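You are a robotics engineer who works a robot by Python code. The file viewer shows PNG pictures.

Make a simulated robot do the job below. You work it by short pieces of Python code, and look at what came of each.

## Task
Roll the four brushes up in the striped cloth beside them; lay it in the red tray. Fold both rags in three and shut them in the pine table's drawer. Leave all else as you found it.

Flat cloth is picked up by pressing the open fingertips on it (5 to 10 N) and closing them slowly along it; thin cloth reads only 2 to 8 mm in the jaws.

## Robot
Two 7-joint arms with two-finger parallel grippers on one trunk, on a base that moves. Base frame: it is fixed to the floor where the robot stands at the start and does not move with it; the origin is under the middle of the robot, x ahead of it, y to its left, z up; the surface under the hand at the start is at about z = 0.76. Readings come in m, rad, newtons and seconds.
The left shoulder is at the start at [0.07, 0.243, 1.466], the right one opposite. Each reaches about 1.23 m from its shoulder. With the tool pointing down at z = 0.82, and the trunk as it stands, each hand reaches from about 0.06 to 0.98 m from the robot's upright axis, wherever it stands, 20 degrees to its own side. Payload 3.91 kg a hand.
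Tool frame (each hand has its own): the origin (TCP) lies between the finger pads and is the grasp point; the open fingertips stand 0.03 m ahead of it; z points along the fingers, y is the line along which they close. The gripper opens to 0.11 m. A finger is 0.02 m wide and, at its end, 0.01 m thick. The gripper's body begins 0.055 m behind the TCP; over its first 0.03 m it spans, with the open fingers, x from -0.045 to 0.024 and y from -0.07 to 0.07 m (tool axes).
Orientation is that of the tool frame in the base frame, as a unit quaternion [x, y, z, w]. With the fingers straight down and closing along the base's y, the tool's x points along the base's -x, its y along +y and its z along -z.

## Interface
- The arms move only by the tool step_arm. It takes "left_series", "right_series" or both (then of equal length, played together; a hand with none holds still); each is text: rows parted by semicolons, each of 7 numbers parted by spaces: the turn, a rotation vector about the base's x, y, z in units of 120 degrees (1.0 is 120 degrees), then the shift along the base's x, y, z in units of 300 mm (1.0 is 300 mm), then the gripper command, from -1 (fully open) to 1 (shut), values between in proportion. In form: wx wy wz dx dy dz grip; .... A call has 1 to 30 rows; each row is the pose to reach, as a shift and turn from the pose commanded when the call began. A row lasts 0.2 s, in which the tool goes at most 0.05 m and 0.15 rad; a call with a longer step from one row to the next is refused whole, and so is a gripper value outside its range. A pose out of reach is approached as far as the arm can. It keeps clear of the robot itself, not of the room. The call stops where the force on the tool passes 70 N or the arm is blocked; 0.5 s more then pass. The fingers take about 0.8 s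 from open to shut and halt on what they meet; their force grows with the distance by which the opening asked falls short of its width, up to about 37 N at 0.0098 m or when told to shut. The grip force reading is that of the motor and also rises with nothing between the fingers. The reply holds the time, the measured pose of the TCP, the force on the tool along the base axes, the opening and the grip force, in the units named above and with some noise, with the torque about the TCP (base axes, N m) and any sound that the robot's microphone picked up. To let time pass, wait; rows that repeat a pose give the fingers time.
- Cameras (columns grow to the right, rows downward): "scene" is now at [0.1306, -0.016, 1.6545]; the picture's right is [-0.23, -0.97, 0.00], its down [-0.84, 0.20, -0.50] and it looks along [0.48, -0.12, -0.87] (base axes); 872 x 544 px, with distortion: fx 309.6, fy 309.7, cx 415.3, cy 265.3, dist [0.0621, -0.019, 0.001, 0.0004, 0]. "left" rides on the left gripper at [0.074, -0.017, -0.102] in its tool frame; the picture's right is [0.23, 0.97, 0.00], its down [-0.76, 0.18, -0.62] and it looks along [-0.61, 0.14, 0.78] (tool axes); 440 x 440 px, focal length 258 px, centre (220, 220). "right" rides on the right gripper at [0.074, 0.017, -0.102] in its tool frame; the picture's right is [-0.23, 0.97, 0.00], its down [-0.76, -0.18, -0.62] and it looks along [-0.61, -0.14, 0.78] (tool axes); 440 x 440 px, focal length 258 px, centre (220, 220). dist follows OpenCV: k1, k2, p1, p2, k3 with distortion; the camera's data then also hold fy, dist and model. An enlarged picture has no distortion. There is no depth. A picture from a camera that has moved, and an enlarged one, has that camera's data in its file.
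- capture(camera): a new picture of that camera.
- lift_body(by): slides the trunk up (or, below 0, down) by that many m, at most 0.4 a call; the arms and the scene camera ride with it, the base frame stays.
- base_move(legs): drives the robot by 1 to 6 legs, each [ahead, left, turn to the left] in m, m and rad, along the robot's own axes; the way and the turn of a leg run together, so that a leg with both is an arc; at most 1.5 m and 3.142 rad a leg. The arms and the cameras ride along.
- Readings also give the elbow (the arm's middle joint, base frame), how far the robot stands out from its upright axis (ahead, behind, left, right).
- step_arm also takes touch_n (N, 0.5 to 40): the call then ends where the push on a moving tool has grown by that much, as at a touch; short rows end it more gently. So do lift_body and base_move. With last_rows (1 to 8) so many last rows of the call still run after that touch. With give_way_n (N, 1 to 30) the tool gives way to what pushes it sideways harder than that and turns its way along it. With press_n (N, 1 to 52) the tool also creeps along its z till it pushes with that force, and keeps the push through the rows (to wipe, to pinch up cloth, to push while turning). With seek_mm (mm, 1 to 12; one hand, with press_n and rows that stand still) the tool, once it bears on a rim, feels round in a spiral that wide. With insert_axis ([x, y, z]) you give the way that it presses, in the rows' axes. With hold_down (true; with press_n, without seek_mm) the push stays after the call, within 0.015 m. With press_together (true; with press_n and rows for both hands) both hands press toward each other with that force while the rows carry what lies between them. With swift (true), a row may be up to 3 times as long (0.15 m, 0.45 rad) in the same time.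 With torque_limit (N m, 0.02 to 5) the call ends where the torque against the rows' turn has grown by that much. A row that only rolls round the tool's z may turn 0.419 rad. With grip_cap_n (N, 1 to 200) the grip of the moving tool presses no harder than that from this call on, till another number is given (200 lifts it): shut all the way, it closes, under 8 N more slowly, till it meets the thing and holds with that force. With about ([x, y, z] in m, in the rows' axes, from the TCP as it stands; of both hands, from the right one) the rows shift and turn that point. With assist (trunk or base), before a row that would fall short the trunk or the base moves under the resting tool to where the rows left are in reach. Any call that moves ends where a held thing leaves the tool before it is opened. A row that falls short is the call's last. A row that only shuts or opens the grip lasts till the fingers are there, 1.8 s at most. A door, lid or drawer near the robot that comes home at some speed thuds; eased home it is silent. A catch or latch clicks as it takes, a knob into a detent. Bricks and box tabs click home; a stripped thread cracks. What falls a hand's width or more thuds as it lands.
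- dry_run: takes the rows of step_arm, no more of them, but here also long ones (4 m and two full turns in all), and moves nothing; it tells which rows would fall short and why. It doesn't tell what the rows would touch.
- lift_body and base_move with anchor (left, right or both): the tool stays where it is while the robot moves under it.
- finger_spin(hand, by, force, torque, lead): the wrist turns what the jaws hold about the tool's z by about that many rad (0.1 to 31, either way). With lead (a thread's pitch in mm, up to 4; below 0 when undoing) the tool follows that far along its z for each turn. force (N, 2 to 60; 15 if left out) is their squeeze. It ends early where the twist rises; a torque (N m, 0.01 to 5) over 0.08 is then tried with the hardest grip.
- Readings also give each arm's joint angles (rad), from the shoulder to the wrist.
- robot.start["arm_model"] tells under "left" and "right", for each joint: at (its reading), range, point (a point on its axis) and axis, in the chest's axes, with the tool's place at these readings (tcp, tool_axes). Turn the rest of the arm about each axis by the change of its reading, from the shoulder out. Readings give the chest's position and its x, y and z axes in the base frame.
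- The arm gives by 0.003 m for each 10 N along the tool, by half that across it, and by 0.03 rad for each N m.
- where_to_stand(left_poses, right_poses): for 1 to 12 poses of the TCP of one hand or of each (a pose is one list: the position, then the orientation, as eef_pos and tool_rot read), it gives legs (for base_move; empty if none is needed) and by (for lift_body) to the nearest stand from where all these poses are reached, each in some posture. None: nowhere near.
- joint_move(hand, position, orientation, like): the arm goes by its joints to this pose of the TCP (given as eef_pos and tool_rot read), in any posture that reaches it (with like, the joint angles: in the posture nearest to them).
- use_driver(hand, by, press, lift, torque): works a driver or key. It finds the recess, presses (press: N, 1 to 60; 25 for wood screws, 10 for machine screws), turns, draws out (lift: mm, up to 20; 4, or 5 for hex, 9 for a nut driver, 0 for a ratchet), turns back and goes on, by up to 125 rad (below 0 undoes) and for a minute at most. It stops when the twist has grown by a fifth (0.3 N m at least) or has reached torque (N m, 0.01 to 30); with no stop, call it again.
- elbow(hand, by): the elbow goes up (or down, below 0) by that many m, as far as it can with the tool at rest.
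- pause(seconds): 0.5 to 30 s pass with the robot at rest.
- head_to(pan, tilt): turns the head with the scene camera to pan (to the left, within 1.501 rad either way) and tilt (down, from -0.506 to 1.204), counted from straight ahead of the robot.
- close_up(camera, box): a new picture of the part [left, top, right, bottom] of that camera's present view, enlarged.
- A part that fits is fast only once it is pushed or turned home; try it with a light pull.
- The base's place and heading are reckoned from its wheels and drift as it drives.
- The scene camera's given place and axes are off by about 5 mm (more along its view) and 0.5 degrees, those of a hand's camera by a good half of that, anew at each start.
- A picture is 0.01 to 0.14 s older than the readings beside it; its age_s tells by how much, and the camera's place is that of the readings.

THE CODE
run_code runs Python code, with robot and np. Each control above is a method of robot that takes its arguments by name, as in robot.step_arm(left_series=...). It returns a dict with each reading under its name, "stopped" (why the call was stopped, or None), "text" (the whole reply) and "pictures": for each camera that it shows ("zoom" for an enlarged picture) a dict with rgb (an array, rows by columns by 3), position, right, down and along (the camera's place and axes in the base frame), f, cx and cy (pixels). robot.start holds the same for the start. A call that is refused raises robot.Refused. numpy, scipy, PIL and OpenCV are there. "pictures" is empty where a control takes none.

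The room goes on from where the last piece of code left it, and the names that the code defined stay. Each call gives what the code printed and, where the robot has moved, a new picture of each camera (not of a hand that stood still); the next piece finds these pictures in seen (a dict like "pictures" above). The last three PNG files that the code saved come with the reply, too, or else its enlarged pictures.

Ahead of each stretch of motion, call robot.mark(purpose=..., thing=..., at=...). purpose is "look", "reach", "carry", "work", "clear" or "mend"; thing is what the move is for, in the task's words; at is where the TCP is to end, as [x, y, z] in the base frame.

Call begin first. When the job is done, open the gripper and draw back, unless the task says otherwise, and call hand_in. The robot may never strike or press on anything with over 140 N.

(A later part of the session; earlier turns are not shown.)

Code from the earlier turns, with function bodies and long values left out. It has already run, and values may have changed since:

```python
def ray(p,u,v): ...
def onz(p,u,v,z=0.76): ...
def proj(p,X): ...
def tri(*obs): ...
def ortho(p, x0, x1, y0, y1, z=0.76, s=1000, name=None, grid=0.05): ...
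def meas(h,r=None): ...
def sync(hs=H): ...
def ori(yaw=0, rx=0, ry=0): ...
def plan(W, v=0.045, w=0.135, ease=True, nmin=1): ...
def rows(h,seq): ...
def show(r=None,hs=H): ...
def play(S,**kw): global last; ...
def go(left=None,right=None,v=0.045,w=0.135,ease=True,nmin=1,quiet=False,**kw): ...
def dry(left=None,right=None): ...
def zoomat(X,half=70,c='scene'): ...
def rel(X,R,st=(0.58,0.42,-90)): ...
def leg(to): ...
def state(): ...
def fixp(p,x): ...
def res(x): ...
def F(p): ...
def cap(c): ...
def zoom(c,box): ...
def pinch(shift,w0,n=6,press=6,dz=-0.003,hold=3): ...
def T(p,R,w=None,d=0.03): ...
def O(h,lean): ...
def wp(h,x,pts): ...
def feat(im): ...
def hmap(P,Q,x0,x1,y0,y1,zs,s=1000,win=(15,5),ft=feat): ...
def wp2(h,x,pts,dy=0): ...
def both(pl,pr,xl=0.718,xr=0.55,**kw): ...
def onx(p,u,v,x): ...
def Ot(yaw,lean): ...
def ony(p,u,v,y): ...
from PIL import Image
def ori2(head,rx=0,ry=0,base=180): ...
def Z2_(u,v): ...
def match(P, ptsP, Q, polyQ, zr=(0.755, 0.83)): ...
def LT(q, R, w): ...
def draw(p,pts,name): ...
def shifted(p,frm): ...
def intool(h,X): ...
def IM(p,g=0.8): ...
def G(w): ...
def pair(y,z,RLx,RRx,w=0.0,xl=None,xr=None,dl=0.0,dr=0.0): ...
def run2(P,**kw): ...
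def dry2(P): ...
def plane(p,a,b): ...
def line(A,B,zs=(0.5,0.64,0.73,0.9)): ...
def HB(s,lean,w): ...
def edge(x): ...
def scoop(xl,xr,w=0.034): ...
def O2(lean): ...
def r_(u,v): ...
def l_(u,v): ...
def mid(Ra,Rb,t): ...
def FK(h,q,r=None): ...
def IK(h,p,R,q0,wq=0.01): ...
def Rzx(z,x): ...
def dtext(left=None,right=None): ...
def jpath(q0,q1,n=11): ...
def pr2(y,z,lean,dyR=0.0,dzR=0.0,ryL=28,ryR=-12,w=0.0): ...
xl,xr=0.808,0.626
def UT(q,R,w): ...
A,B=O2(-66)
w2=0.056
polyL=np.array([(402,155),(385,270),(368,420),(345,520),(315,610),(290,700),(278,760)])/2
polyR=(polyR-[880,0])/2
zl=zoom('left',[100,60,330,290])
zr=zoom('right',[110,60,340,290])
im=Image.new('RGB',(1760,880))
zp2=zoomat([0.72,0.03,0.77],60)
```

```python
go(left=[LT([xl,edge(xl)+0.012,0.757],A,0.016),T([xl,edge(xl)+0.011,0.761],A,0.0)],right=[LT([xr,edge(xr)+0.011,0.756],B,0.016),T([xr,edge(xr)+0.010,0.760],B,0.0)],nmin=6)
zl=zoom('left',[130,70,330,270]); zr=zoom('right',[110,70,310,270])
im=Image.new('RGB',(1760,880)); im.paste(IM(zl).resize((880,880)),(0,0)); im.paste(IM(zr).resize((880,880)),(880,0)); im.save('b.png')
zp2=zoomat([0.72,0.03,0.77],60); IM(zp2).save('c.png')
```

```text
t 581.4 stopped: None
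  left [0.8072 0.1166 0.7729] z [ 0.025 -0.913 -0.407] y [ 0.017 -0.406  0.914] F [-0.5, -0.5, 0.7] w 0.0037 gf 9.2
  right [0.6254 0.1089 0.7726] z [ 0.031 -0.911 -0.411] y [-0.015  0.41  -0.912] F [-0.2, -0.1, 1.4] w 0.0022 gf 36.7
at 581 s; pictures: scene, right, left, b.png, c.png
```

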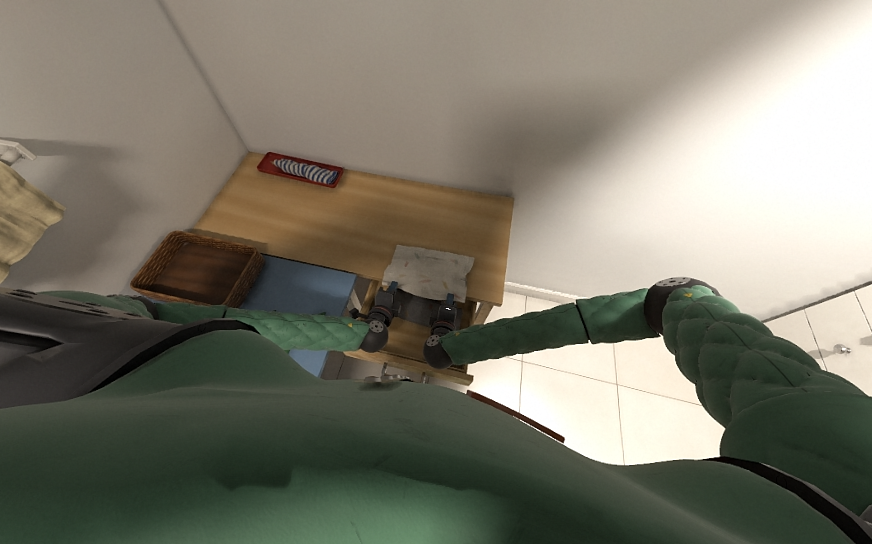

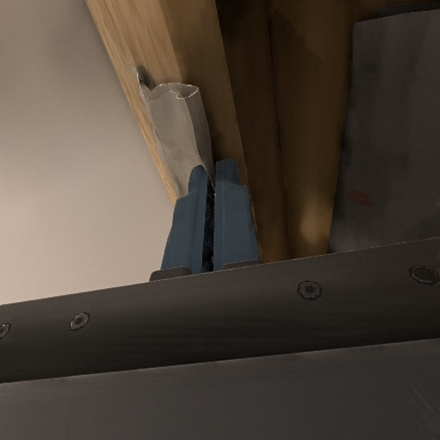

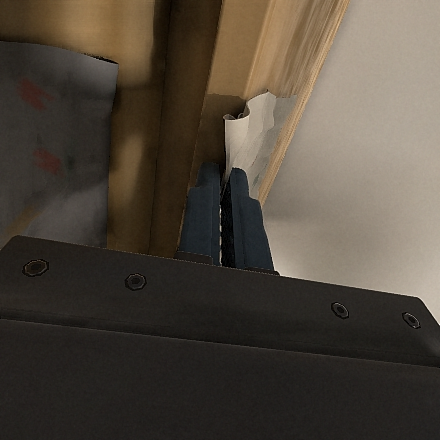

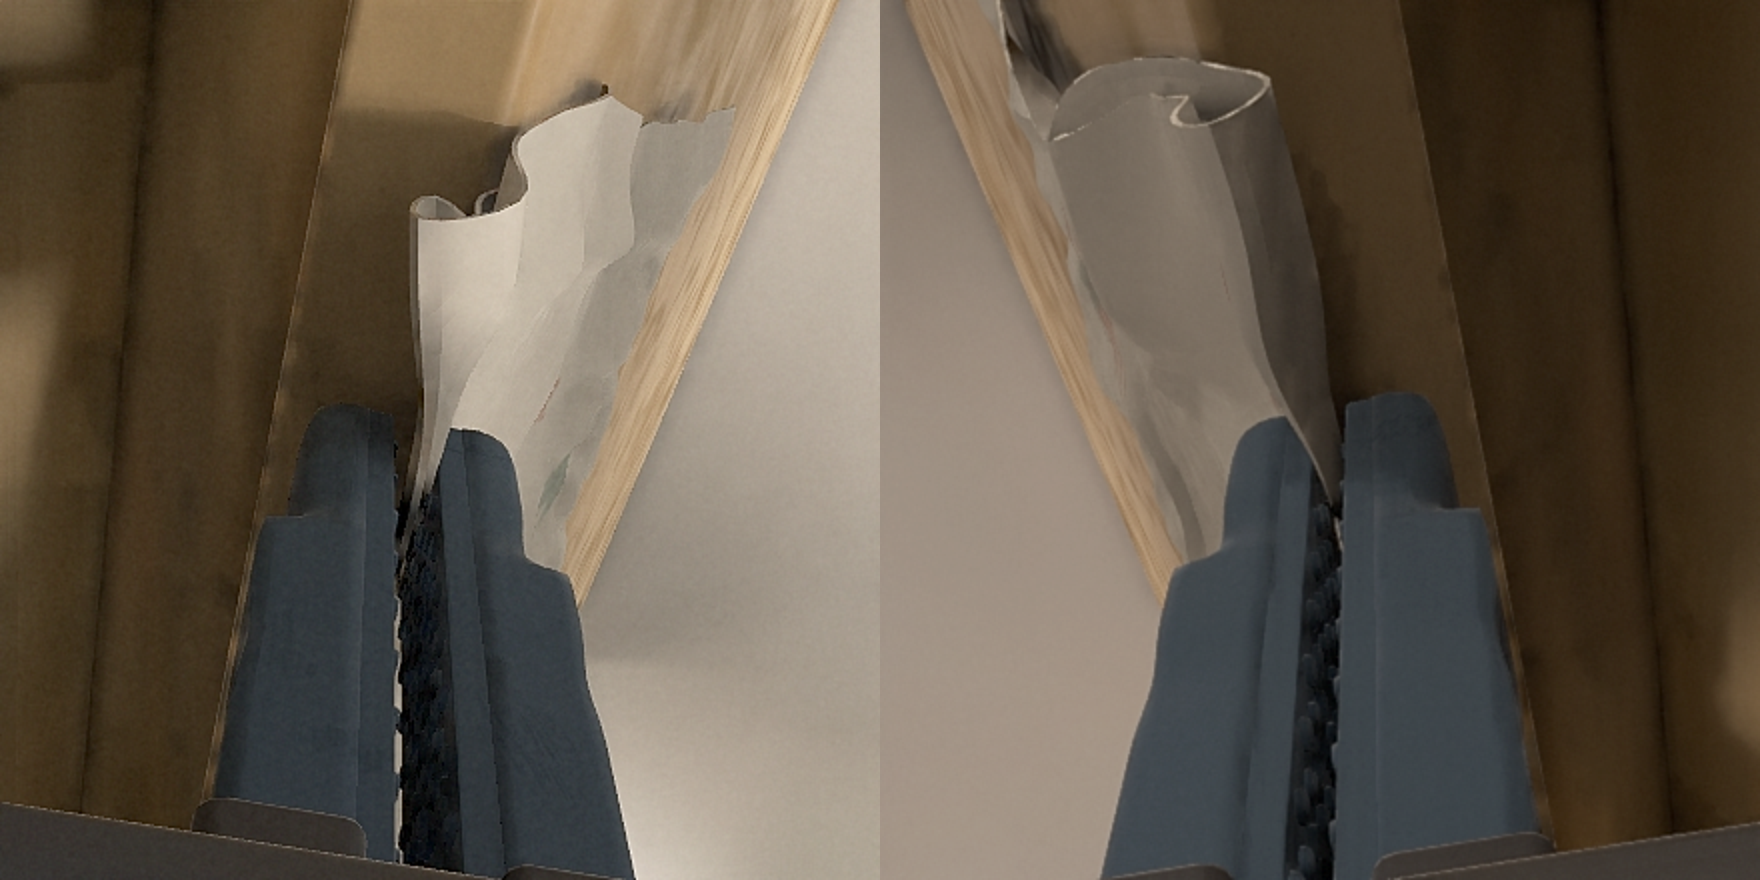

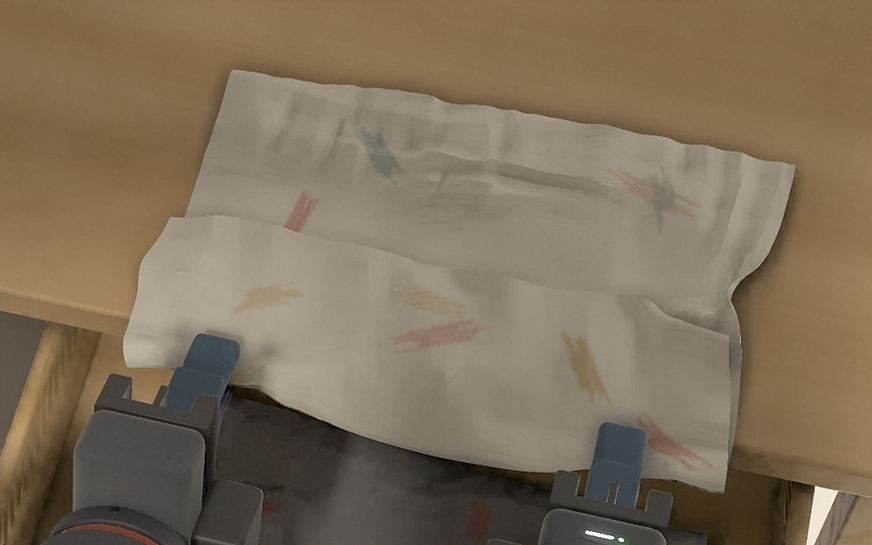

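```python
P=[pair(0.093,0.79,*O2(-55)),pair(0.115,0.85,*O2(-35)),pair(0.142,0.912,*O2(-20)),pair(0.175,0.90,*O2(-10))]
dry2(P)
robot.mark(purpose='carry',thing='white rag (to the drawer)',at=[float(x) for x in P[-1][0][0]])
run2(P,v=0.022,w=0.09)
zl=zoom('left',[90,0,350,260]); zr=zoom('right',[90,0,350,260])
im=Image.new('RGB',(1760,880)); im.paste(IM(zl).resize((880,880)),(0,0)); im.paste(IM(zr).resize((880,880)),(880,0)); im.save('b.png')
zp2=zoomat([0.72,0.17,0.76],75); IM(zp2).resize((1744,1090)).save('c.png'); state()
```

```text
8 rows: every row is in reach
t 584.5 stopped: None
  left [0.8083 0.1843 0.9292] z [ 0.005 -0.171 -0.985] y [ 0.034 -0.985  0.171] F [-0.1, -0.2, 0.0] w 0.0035 gf 8.4
  right [0.6266 0.1771 0.9303] z [ 0.007 -0.169 -0.986] y [-0.036  0.985 -0.169] F [0.0, 0.1, -0.1] w 0.0022 gf 37.3
  robot x, y, heading [0.5973, 0.6091, -1.553]
  left_elbow [1.274, 0.39, 1.18]
  right_elbow [0.139, 0.119, 1.201]
  stands out [0.59, 0.27, 0.76, 0.55]
  trunk travel left (down, up) [-0.91, 0.03]
at 585 s; pictures: scene, right, left, b.png, c.png
```

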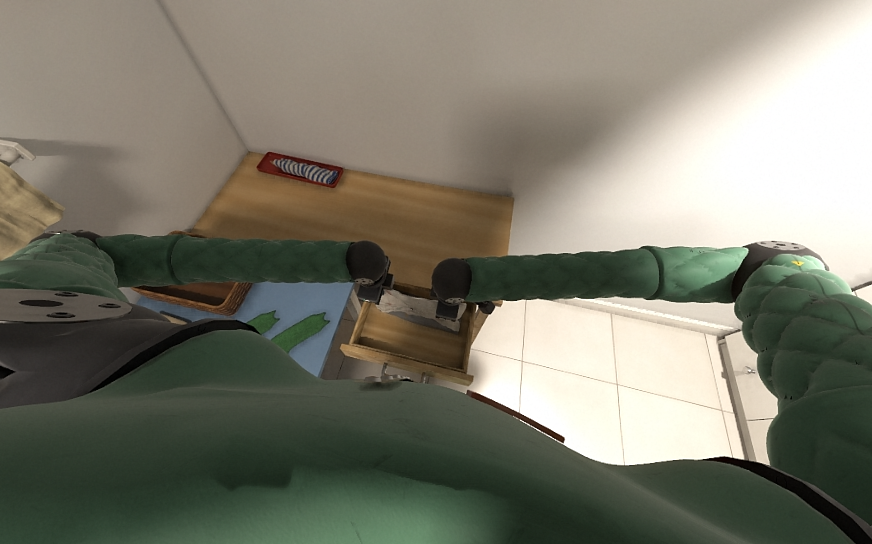

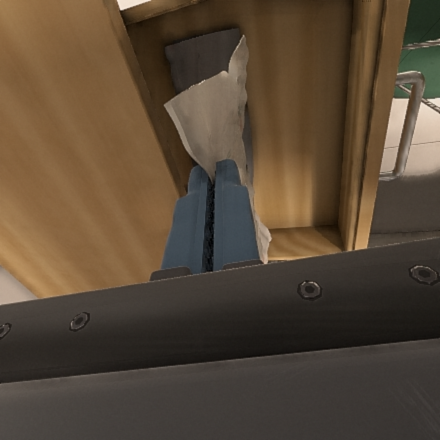

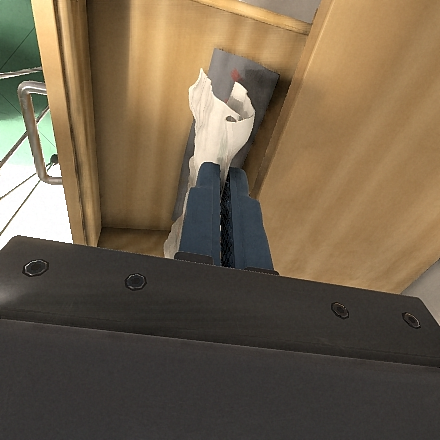

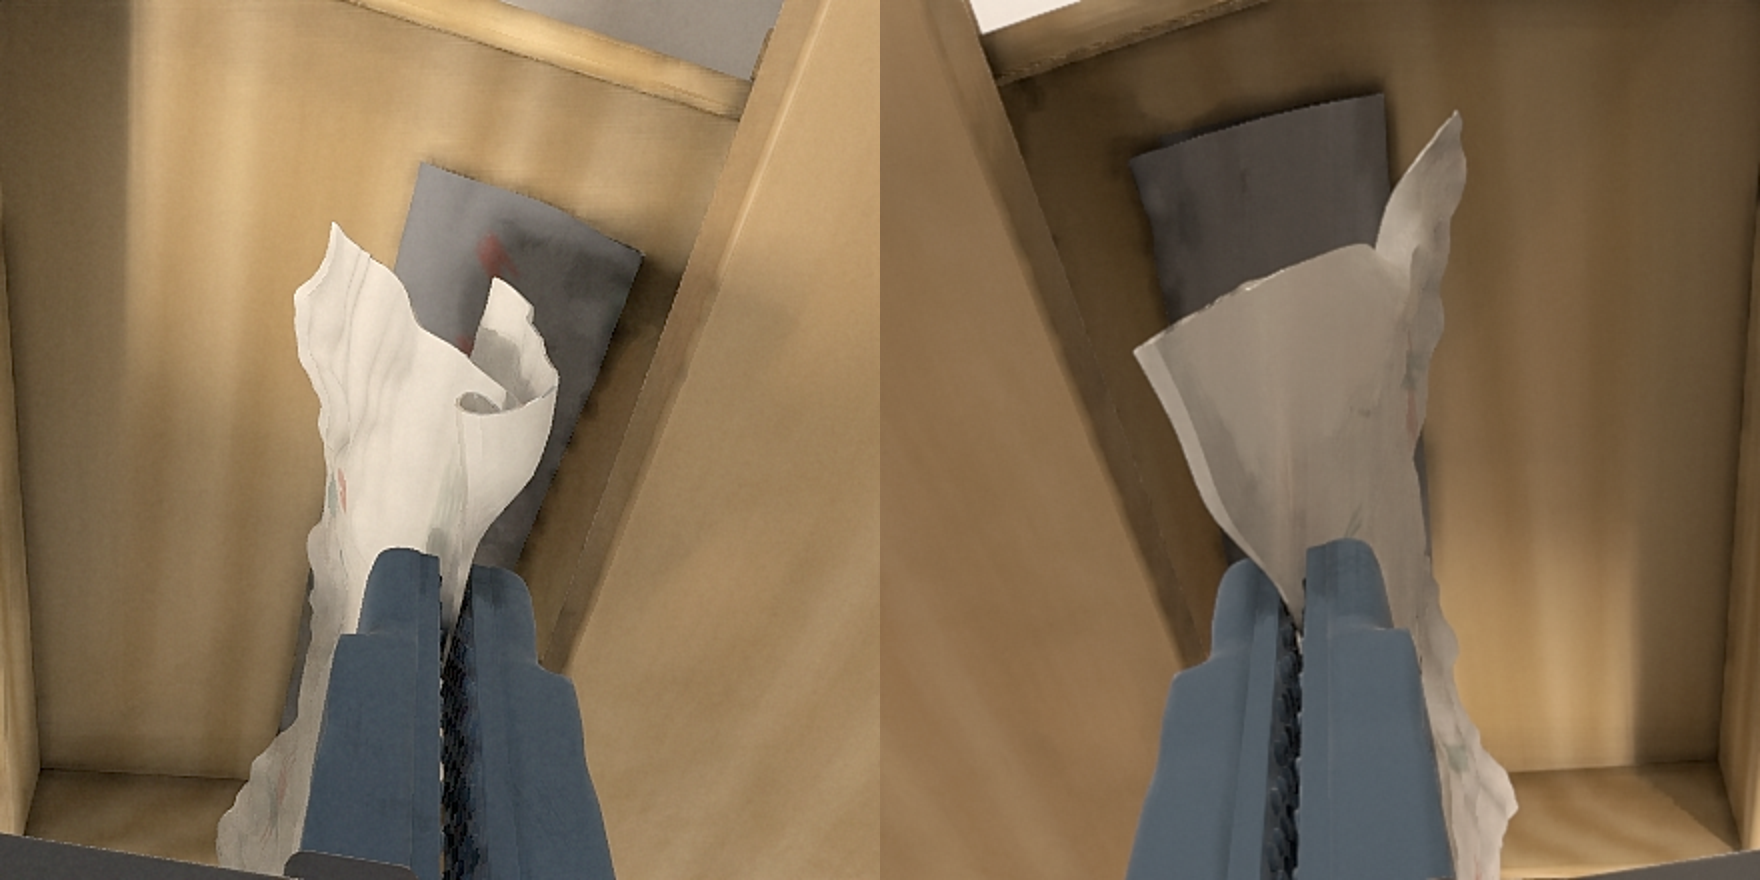

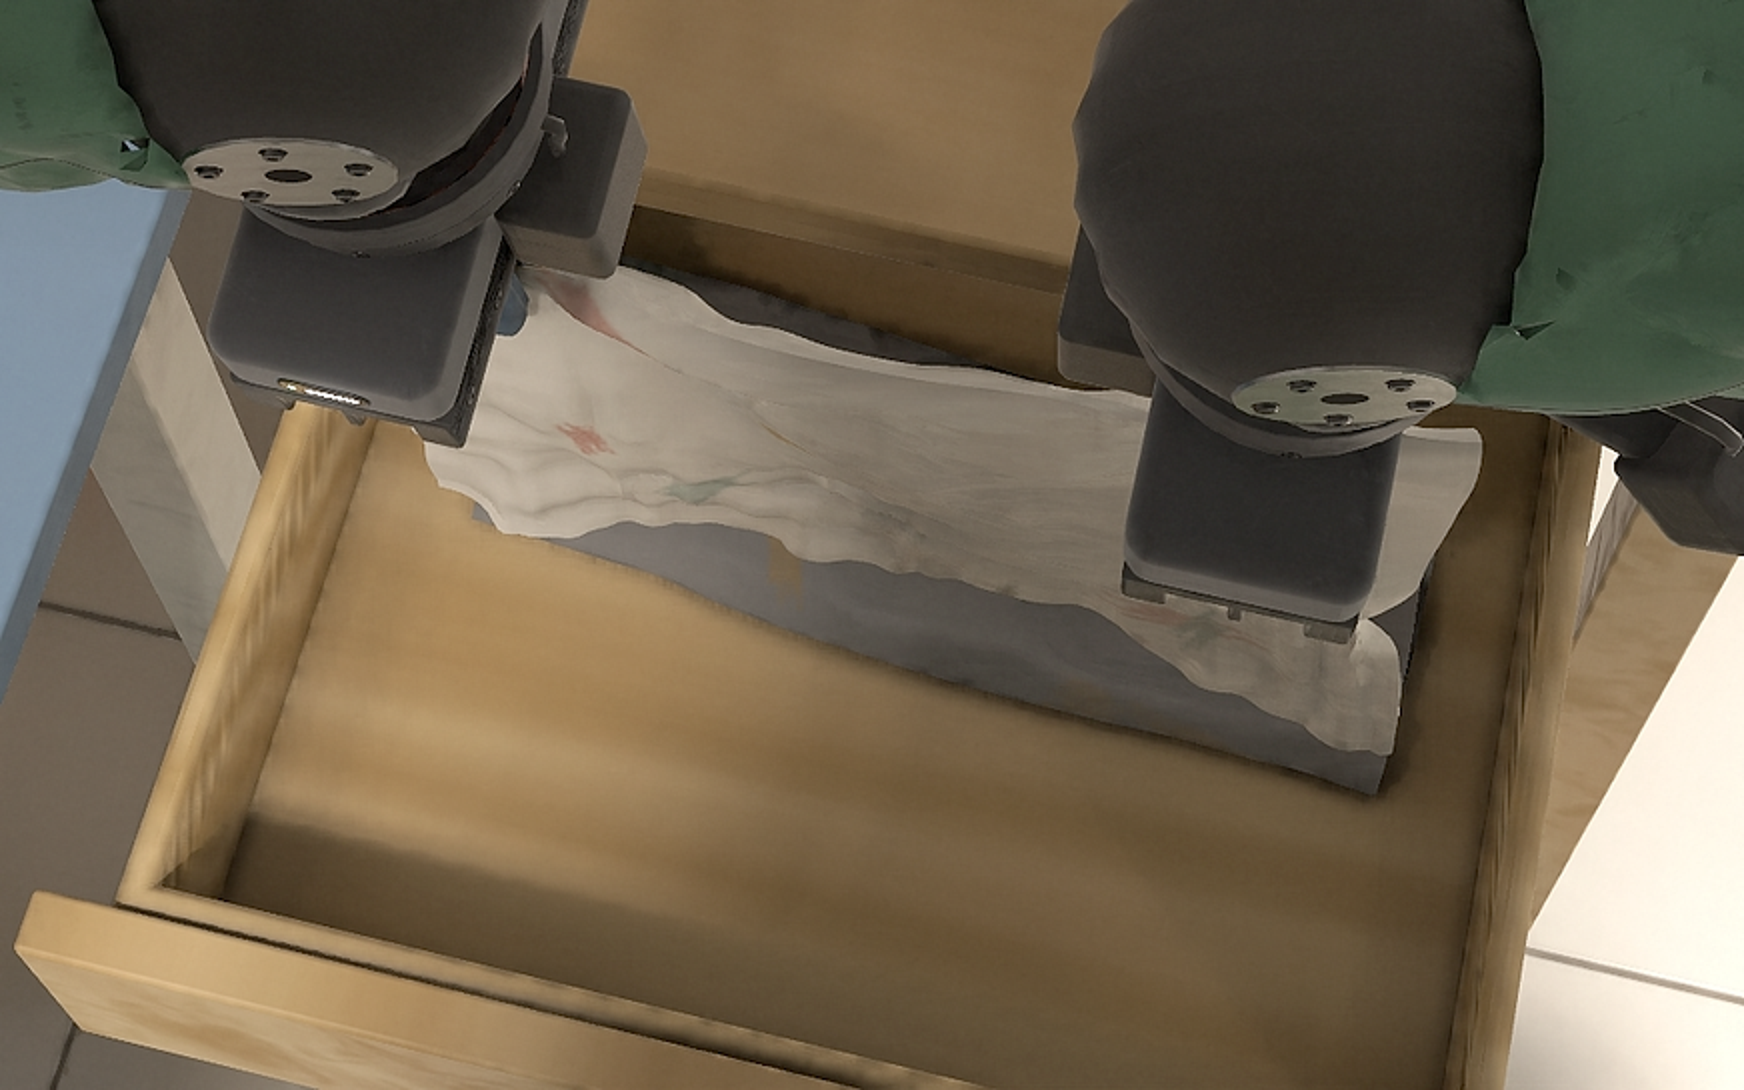

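```python
print('R corner',tri((zr,(1457-880)/2,110/2),(zp2,1393/2,752/2)))
print('L corner?',tri((zl,333/2,222/2),(zp2,412/2,430/2)), tri((zl,297/2,292/2),(zp2,515/2,535/2)))
print('L corner on x', onx(zl,333/2,222/2,0.85).round(4))
for uv in ((660,522),(900,572),(1070,603)): print(uv,onz(zp2,uv[0]/2,uv[1]/2,0.735).round(4))
print('grey near edge',[onz(zp2,u/2,v/2,0.660).round(3) for u,v in ((472,518),(640,572),(900,665),(1150,735),(1376,794))])
print('front wall top inner',[onz(zp2,u/2,v/2,0.715).round(3) for u,v in ((165,888),(600,985),(1000,1085))])
print('floor at sides',[onz(zp2,u/2,v/2,0.655).round(3) for u,v in ((375,425),(225,900),(1545,430),(1445,1085))])
pl=cap('left'); pr=cap('right')
print('grey corners L',onz(zl,421/2,162/2,0.66).round(3),onz(zl,645/2,252/2,0.66).round(3),'R',onz(zr,(1383-880)/2,94/2,0.66).round(3),onz(zr,(1130-880)/2,158/2,0.66).round(3))
print('front wall foot L',onz(pl,101,228,0.655).round(3),onz(pl,85,20,0.655).round(3),'R',onz(pr,339,226,0.655).round(3),onz(pr,352,20,0.655).round(3))
```

```text
R corner (array([0.5749, 0.1931, 0.771 ]), [0.004411563154355528, 0.004411563154355677])
L corner? (array([0.8423, 0.1916, 0.8027]), [0.007251930361587192, 0.007251930361587232]) (array([0.8169, 0.1944, 0.756 ]), [0.005732684019676166, 0.005732684019676155])
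L corner on x [0.85   0.2002 0.8261]
(660, 522) [0.7817 0.1681 0.735 ]
(900, 572) [0.7151 0.1648 0.735 ]
(1070, 603) [0.6688 0.1613 0.735 ]
grey near edge [array([0.848, 0.155, 0.66 ]), array([0.795, 0.158, 0.66 ]), array([0.715, 0.165, 0.66 ]), array([0.641, 0.166, 0.66 ]), array([0.575, 0.166, 0.66 ])]
front wall top inner [array([0.881, 0.293, 0.715]), array([0.763, 0.287, 0.715]), array([0.656, 0.285, 0.715])]
floor at sides [array([0.887, 0.133, 0.655]), array([0.88 , 0.279, 0.655]), array([0.548, 0.042, 0.655]), array([0.541, 0.239, 0.655])]
grey corners L [0.85  0.156 0.66 ] [0.843 0.062 0.66 ] R [0.57  0.165 0.66 ] [0.572 0.07  0.66 ]
front wall foot L [0.537 0.286 0.655] [0.84  0.298 0.655] R [0.885 0.299 0.655] [0.586 0.286 0.655]
at 587 s; pictures: none, as the robot has not moved
```

```python
P=[pair(0.145,0.84,*O2(-14)),pair(0.175,0.808,*O2(-18)),pair(0.228,0.775,*O2(-20))]
dry2(P)
robot.mark(purpose='carry',thing='white rag (into the drawer)',at=[float(x) for x in P[-1][0][0]])
run2(P,v=0.022)
zl=zoom('left',[90,0,350,260]); zr=zoom('right',[90,0,350,260])
im=Image.new('RGB',(1760,880)); im.paste(IM(zl).resize((880,880)),(0,0)); im.paste(IM(zr).resize((880,880)),(880,0)); im.save('b.png')
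zp2=zoomat([0.72,0.2,0.70],65); IM(zp2).resize((1744,1090)).save('c.png'); state()
```

```text
5 rows: every row is in reach
t 589.0 stopped: None
  left [0.8076 0.242  0.8024] z [ 0.008 -0.342 -0.939] y [ 0.035 -0.939  0.343] F [0.3, -0.3, 0.2] w 0.0035 gf 8.5
  right [0.626  0.2354 0.8036] z [ 0.012 -0.335 -0.942] y [-0.032  0.942 -0.335] F [0.0, 0.0, 0.0] w 0.0022 gf 37.5
  robot x, y, heading [0.5973, 0.6091, -1.553]
  left_elbow [1.261, 0.448, 1.138]
  right_elbow [0.16, 0.169, 1.123]
  stands out [0.54, 0.27, 0.75, 0.53]
  trunk travel left (down, up) [-0.91, 0.03]
at 590 s; pictures: scene, right, left, b.png, c.png
```

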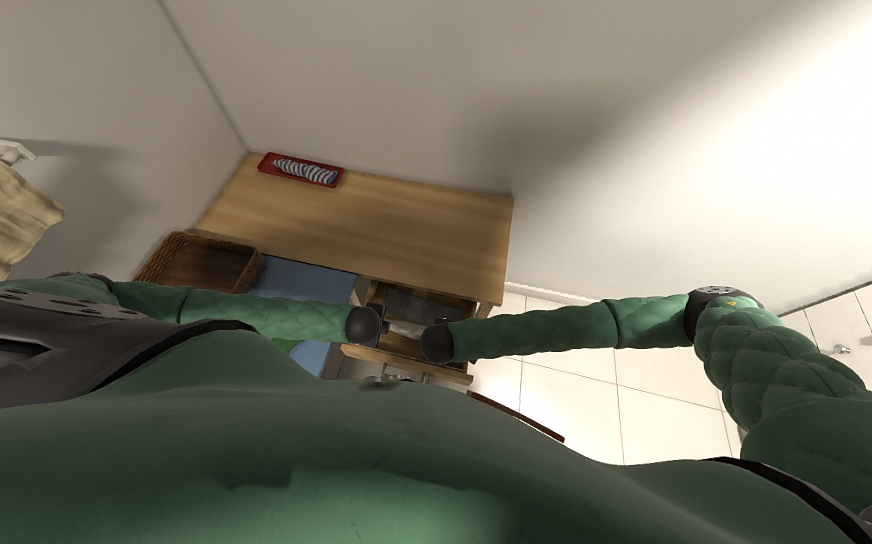

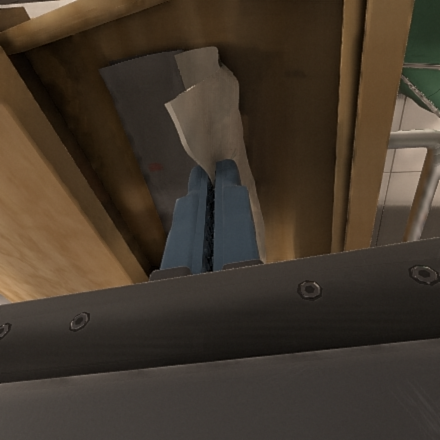

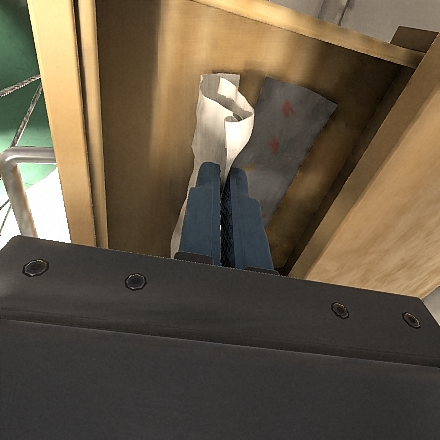

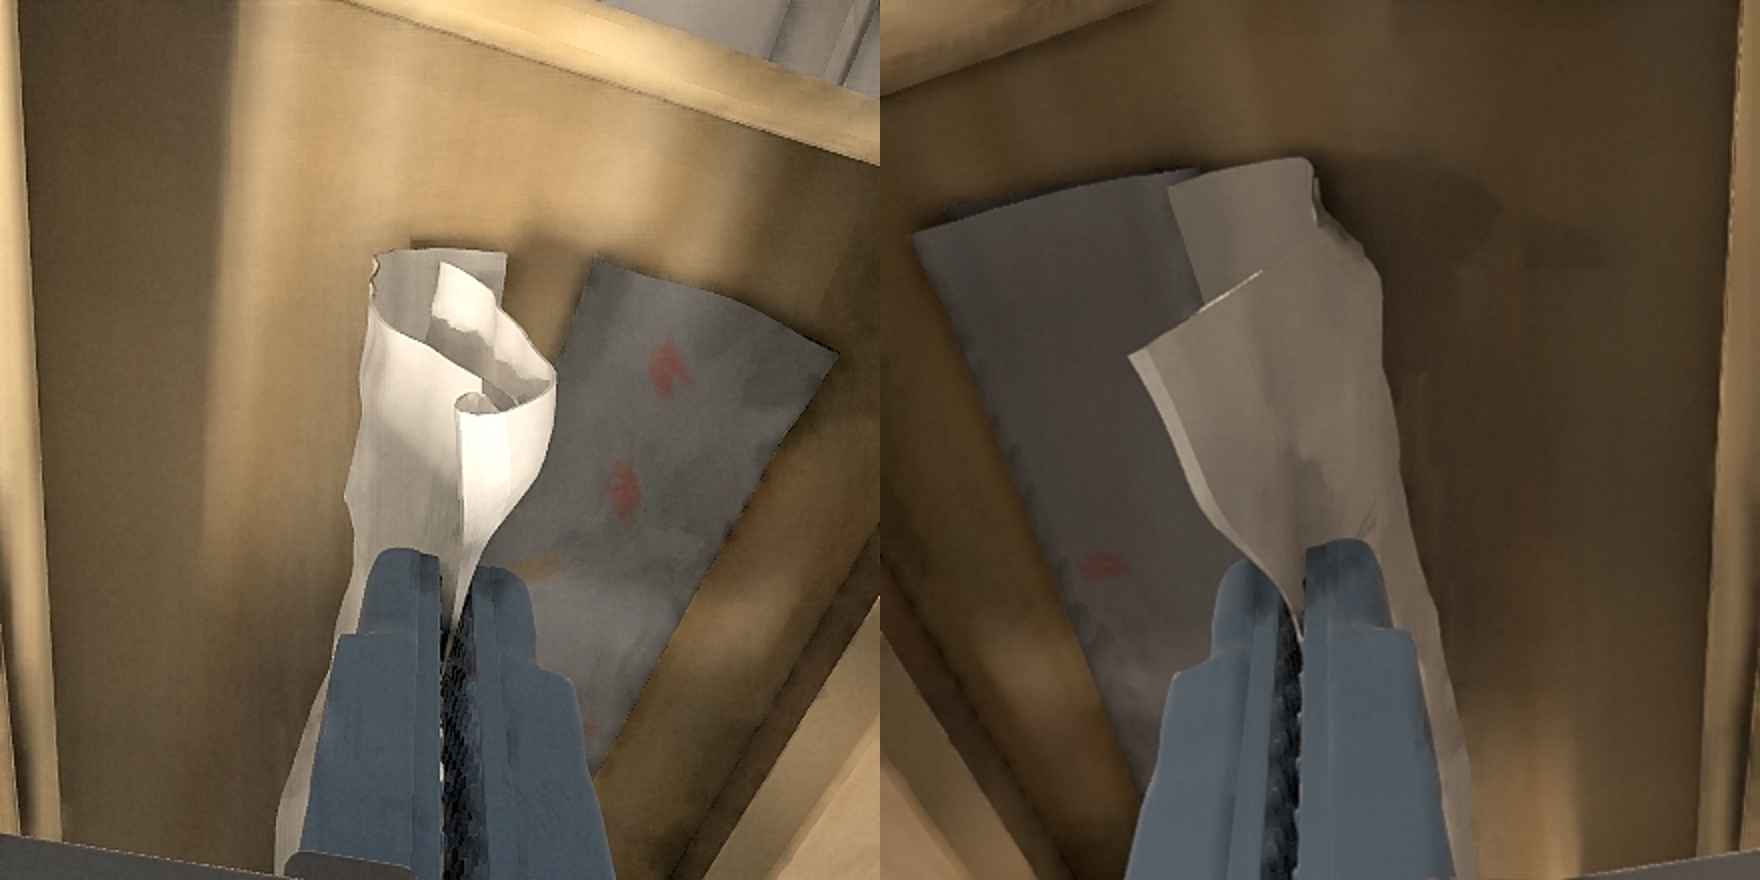

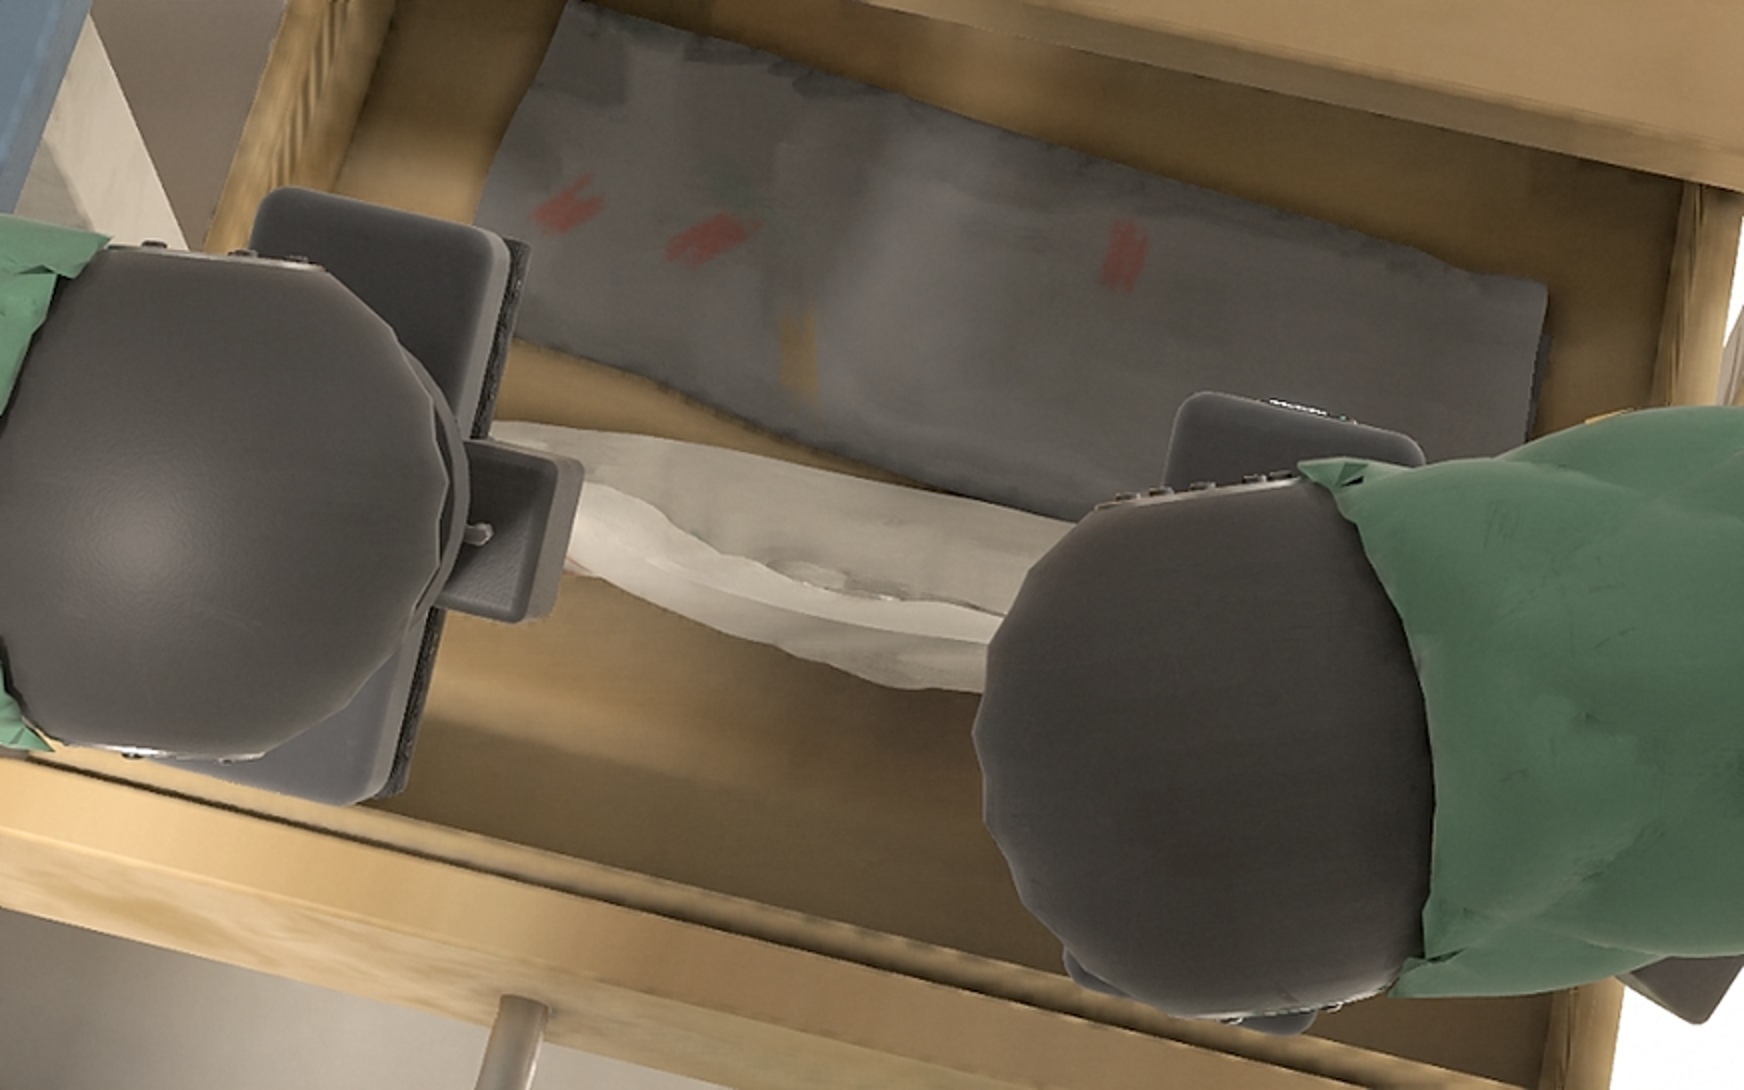

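```python
print('L corner',[onz(zl,506/2,252/2,z).round(4) for z in (0.657,0.662)])
print('R corner',[onz(zr,(1168-880)/2,186/2,z).round(4) for z in (0.66,0.667)])
print('mid',[onz(zp2,u/2,v/2,0.659).round(3) for u,v in ((500,422),(700,442),(900,484),(1070,522))])
print('grey',[onz(zp2,u/2,v/2,0.659).round(3) for u,v in ((520,340),(700,400),(900,475))])
print('L side edge',[onx(zl,u/2,v/2,0.849).round(3)[1:].tolist() for u,v in ((506,252),(440,248),(385,252),(372,275),(378,312),(425,345),(480,385),(480,395),(457,405),(500,412),(555,385),(530,335),(495,295),(441,262))])
```

```text
L corner [array([0.846 , 0.1811, 0.657 ]), array([0.8467, 0.1836, 0.662 ])]
R corner [array([0.573 , 0.1539, 0.66  ]), array([0.5723, 0.1578, 0.667 ])]
mid [array([0.824, 0.178, 0.659]), array([0.774, 0.17 , 0.659]), array([0.723, 0.167, 0.659]), array([0.679, 0.165, 0.659])]
grey [array([0.826, 0.156, 0.659]), array([0.777, 0.159, 0.659]), array([0.723, 0.165, 0.659])]
L side edge [[0.191, 0.678], [0.214, 0.694], [0.233, 0.712], [0.242, 0.735], [0.248, 0.759], [0.245, 0.771], [0.242, 0.785], [0.244, 0.79], [0.249, 0.795], [0.243, 0.795], [0.228, 0.779], [0.22, 0.754], [0.216, 0.729], [0.22, 0.709]]
at 590 s; pictures: none, as the robot has not moved
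```

```python
P=[pair(0.25,0.762,*O2(-18),dr=0.008),pair(0.267,0.749,*O2(-13),dr=0.015)]
dry2(P)
run2(P,v=0.014,touch_n=5)
zl=zoom('left',[120,0,380,260]); zr=zoom('right',[60,0,320,260])
im=Image.new('RGB',(1760,880)); im.paste(IM(zl).resize((880,880)),(0,0)); im.paste(IM(zr).resize((880,880)),(880,0)); im.save('b.png')
zp2=zoomat([0.72,0.2,0.70],65); IM(zp2).resize((1744,1090)).save('c.png'); state()
```

```text
2 rows: every row is in reach
t 592.4 stopped: None
  left [0.8078 0.2771 0.7784] z [ 0.004 -0.222 -0.975] y [ 0.036 -0.974  0.222] F [0.3, -0.5, 0.2] w 0.0035 gf 8.6
  right [0.6262 0.2858 0.7789] z [ 0.002 -0.221 -0.975] y [-0.036  0.975 -0.22 ] F [-0.1, 0.1, 0.2] w 0.0022 gf 37.5
  robot x, y, heading [0.5973, 0.6091, -1.553]
  left_elbow [1.259, 0.455, 1.133]
  right_elbow [0.164, 0.187, 1.102]
  stands out [0.52, 0.27, 0.74, 0.53]
  trunk travel left (down, up) [-0.91, 0.03]
at 593 s; pictures: scene, right, left, b.png, c.png
```

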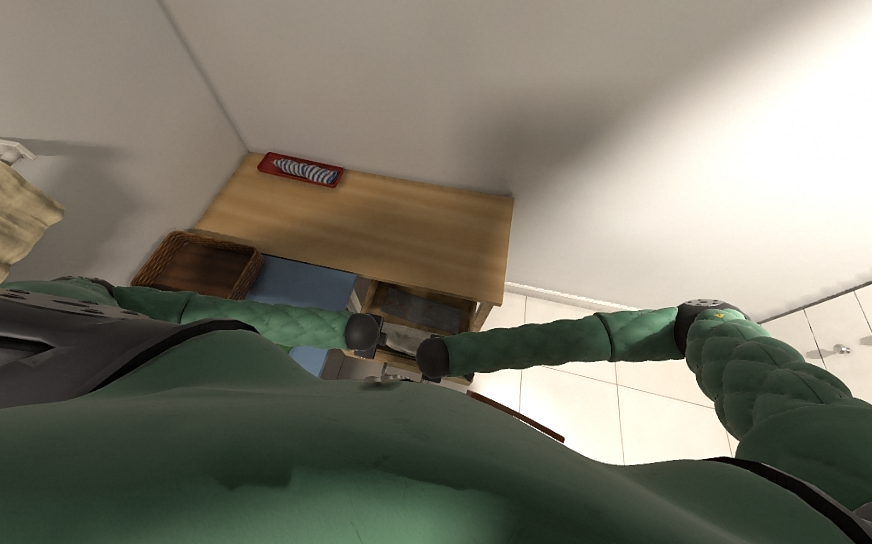

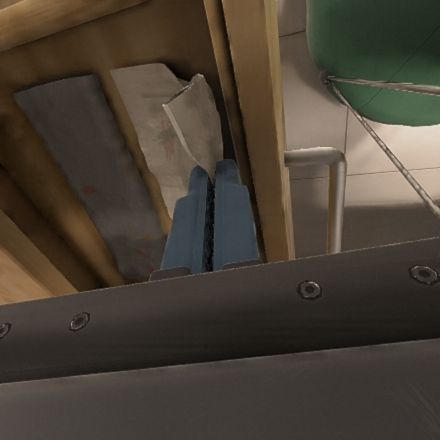

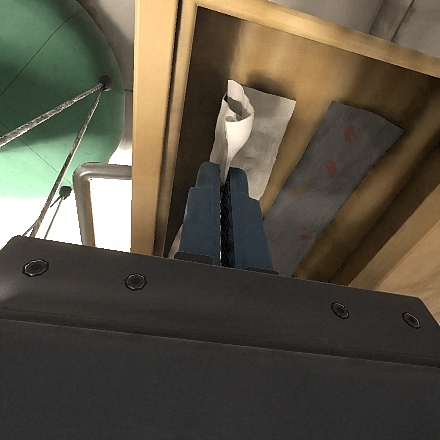

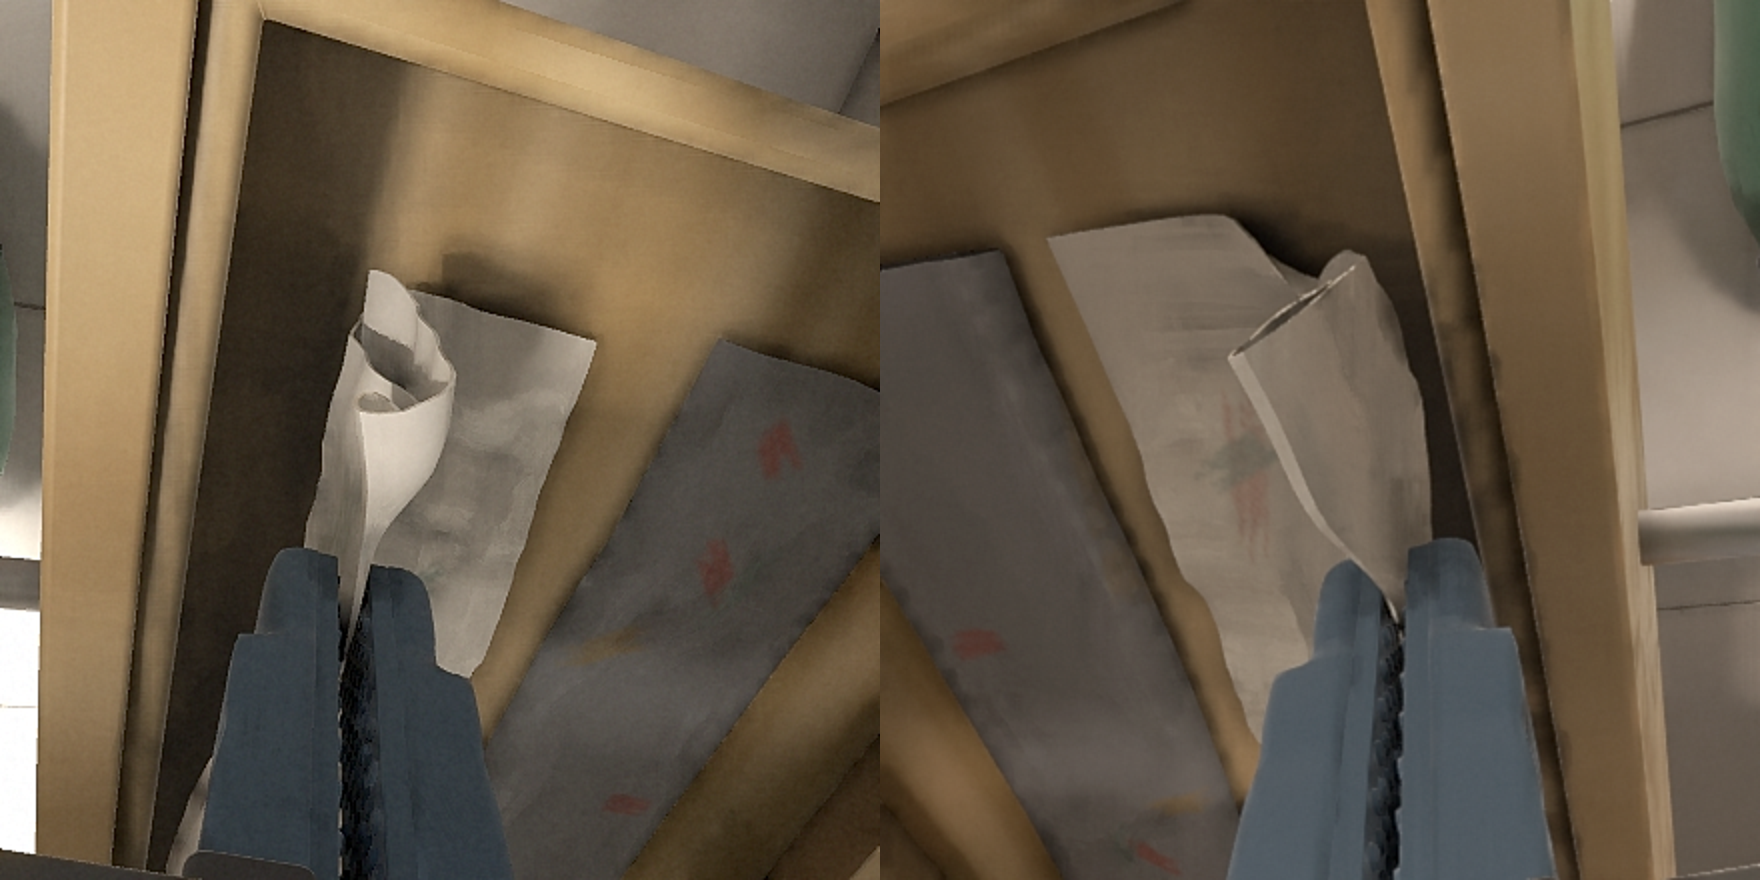

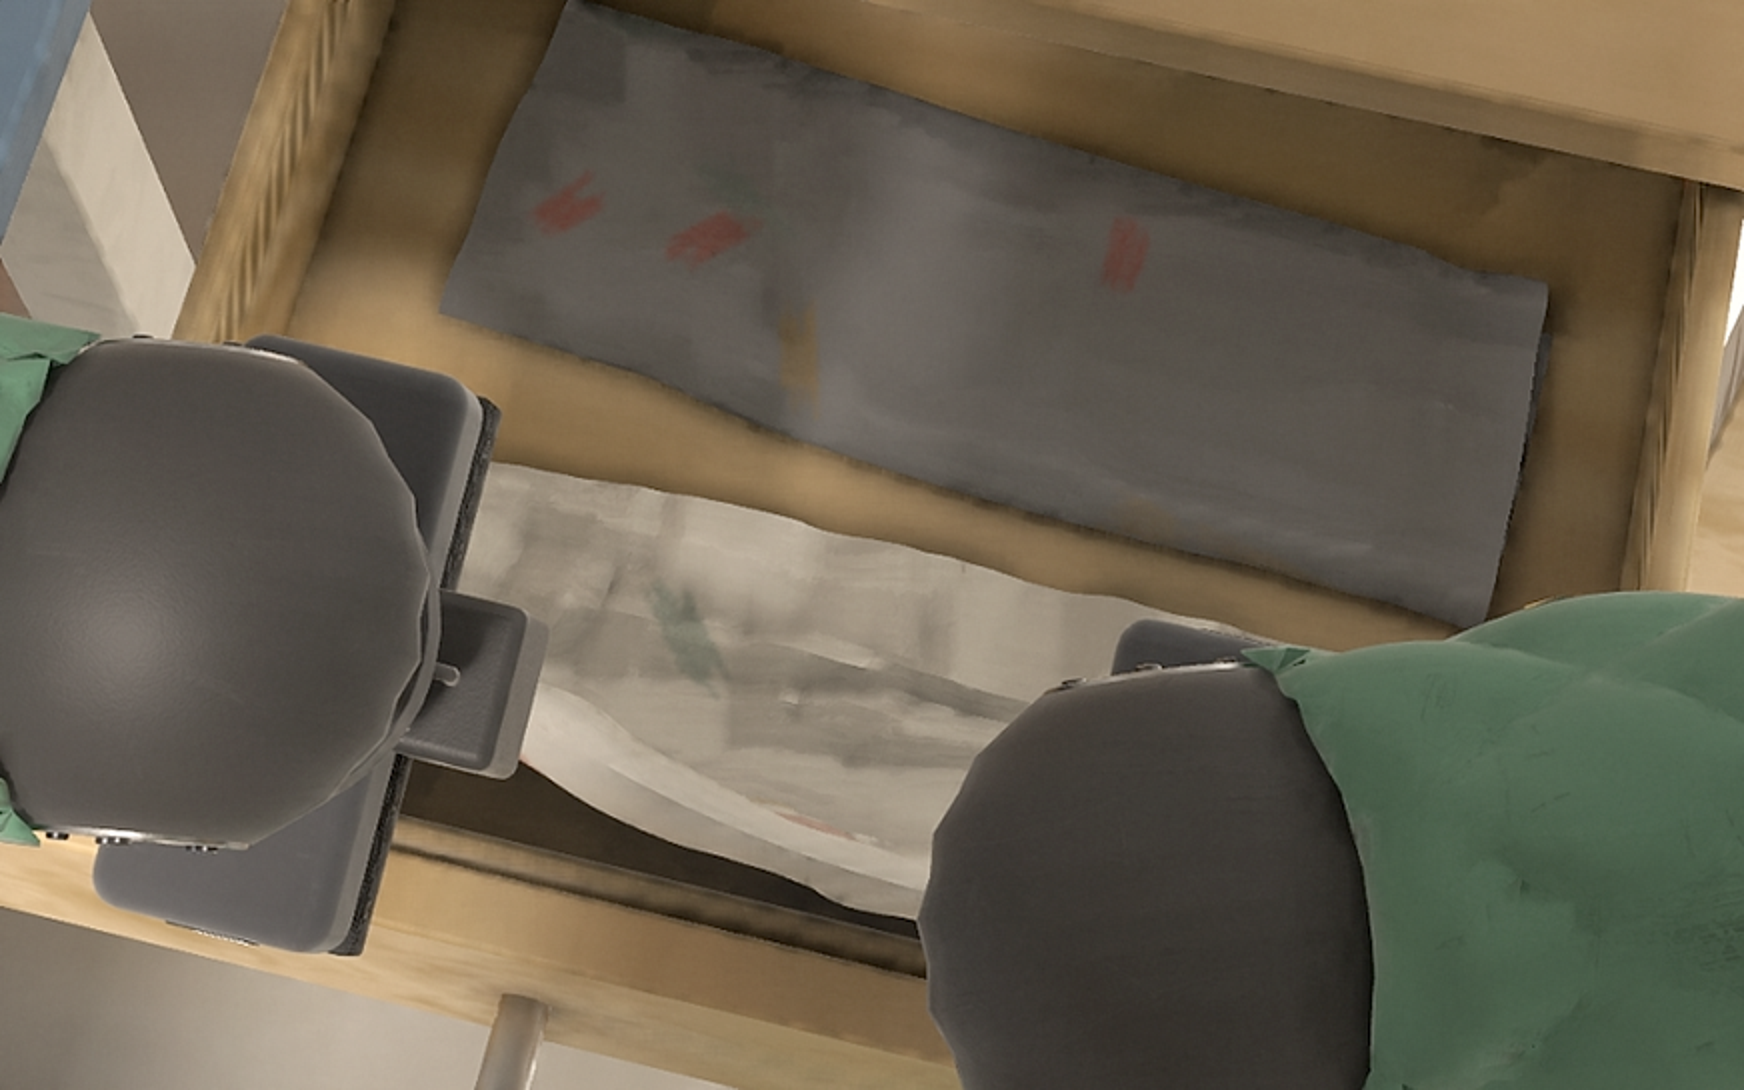

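```python
print('L corner',onz(zl,596/2,342/2,0.659).round(4),'R corner',onz(zr,(1047-880)/2,238/2,0.659).round(4))
print('mid',[onz(zp2,u/2,v/2,0.659).round(3) for u,v in ((495,462),(700,497),(900,543),(1080,593),(1280,640))])
print('R side',[onz(zr,(u-880)/2,v/2,0.659).round(3) for u,v in ((1130,222),(1225,215))],[onx(zr,(u-880)/2,v/2,0.577).round(3) for u,v in ((1350,250),(1365,258),(1230,355))])
print('L side',[onz(zl,u/2,v/2,0.659).round(3) for u,v in ((500,312),(415,290))],[onx(zl,u/2,v/2,0.849).round(3) for u,v in ((370,270),(360,412),(455,380))])
```

```text
L corner [0.8419 0.19   0.659 ] R corner [0.57   0.1751 0.659 ]
mid [array([0.822, 0.188, 0.659]), array([0.77 , 0.184, 0.659]), array([0.719, 0.182, 0.659]), array([0.672, 0.183, 0.659]), array([0.622, 0.181, 0.659])]
R side [array([0.57 , 0.198, 0.659]), array([0.573, 0.223, 0.659])] [array([0.577, 0.267, 0.708]), array([0.577, 0.273, 0.719]), array([0.577, 0.268, 0.768])]
L side [array([0.843, 0.218, 0.659]), array([0.843, 0.241, 0.659])] [array([0.849, 0.26 , 0.684]), array([0.849, 0.285, 0.773]), array([0.849, 0.264, 0.75 ])]
at 593 s; pictures: none, as the robot has not moved
```

```python
P=[pair(0.255,0.737,*O2(-3),dr=0.008),pair(0.234,0.718,*O2(7),dr=0.0,dl=0.002),pair(0.215,0.696,*O2(14),dr=-0.004,dl=0.004),pair(0.204,0.678,*O2(17),dr=-0.006,dl=0.005)]
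dry2(P)
robot.mark(purpose='work',thing='white rag (second fold)',at=[float(x) for x in P[-1][0][0]])
run2(P,v=0.016,w=0.09,touch_n=5)
zl=zoom('left',[90,0,370,280]); zr=zoom('right',[70,0,350,280])
im=Image.new('RGB',(1760,880)); im.paste(IM(zl).resize((880,880)),(0,0)); im.paste(IM(zr).resize((880,880)),(880,0)); im.save('b.png')
zp2=zoomat([0.72,0.2,0.70],65); IM(zp2).resize((1744,1090)).save('c.png'); state()
ortho(zp2,0.52,0.92,0.02,0.32,0.665,2500,'a.png')
```

```text
5 rows: every row is in reach
t 598.0 stopped: None
  left [0.8084 0.2039 0.7062] z [-0.017  0.292 -0.956] y [ 0.032 -0.956 -0.293] F [0.6, -0.9, 0.1] w 0.0035 gf 8.6
  right [0.6264 0.1858 0.7074] z [-0.011  0.297 -0.955] y [-0.033  0.954  0.297] F [0.2, 0.2, 0.3] w 0.0022 gf 37.6
  robot x, y, heading [0.5973, 0.6091, -1.553]
  left_elbow [1.207, 0.374, 1.105]
  right_elbow [0.181, 0.159, 1.121]
  stands out [0.56, 0.27, 0.7, 0.51]
  trunk travel left (down, up) [-0.91, 0.03]
at 598 s; pictures: scene, right, left, b.png, c.png, a.png
```

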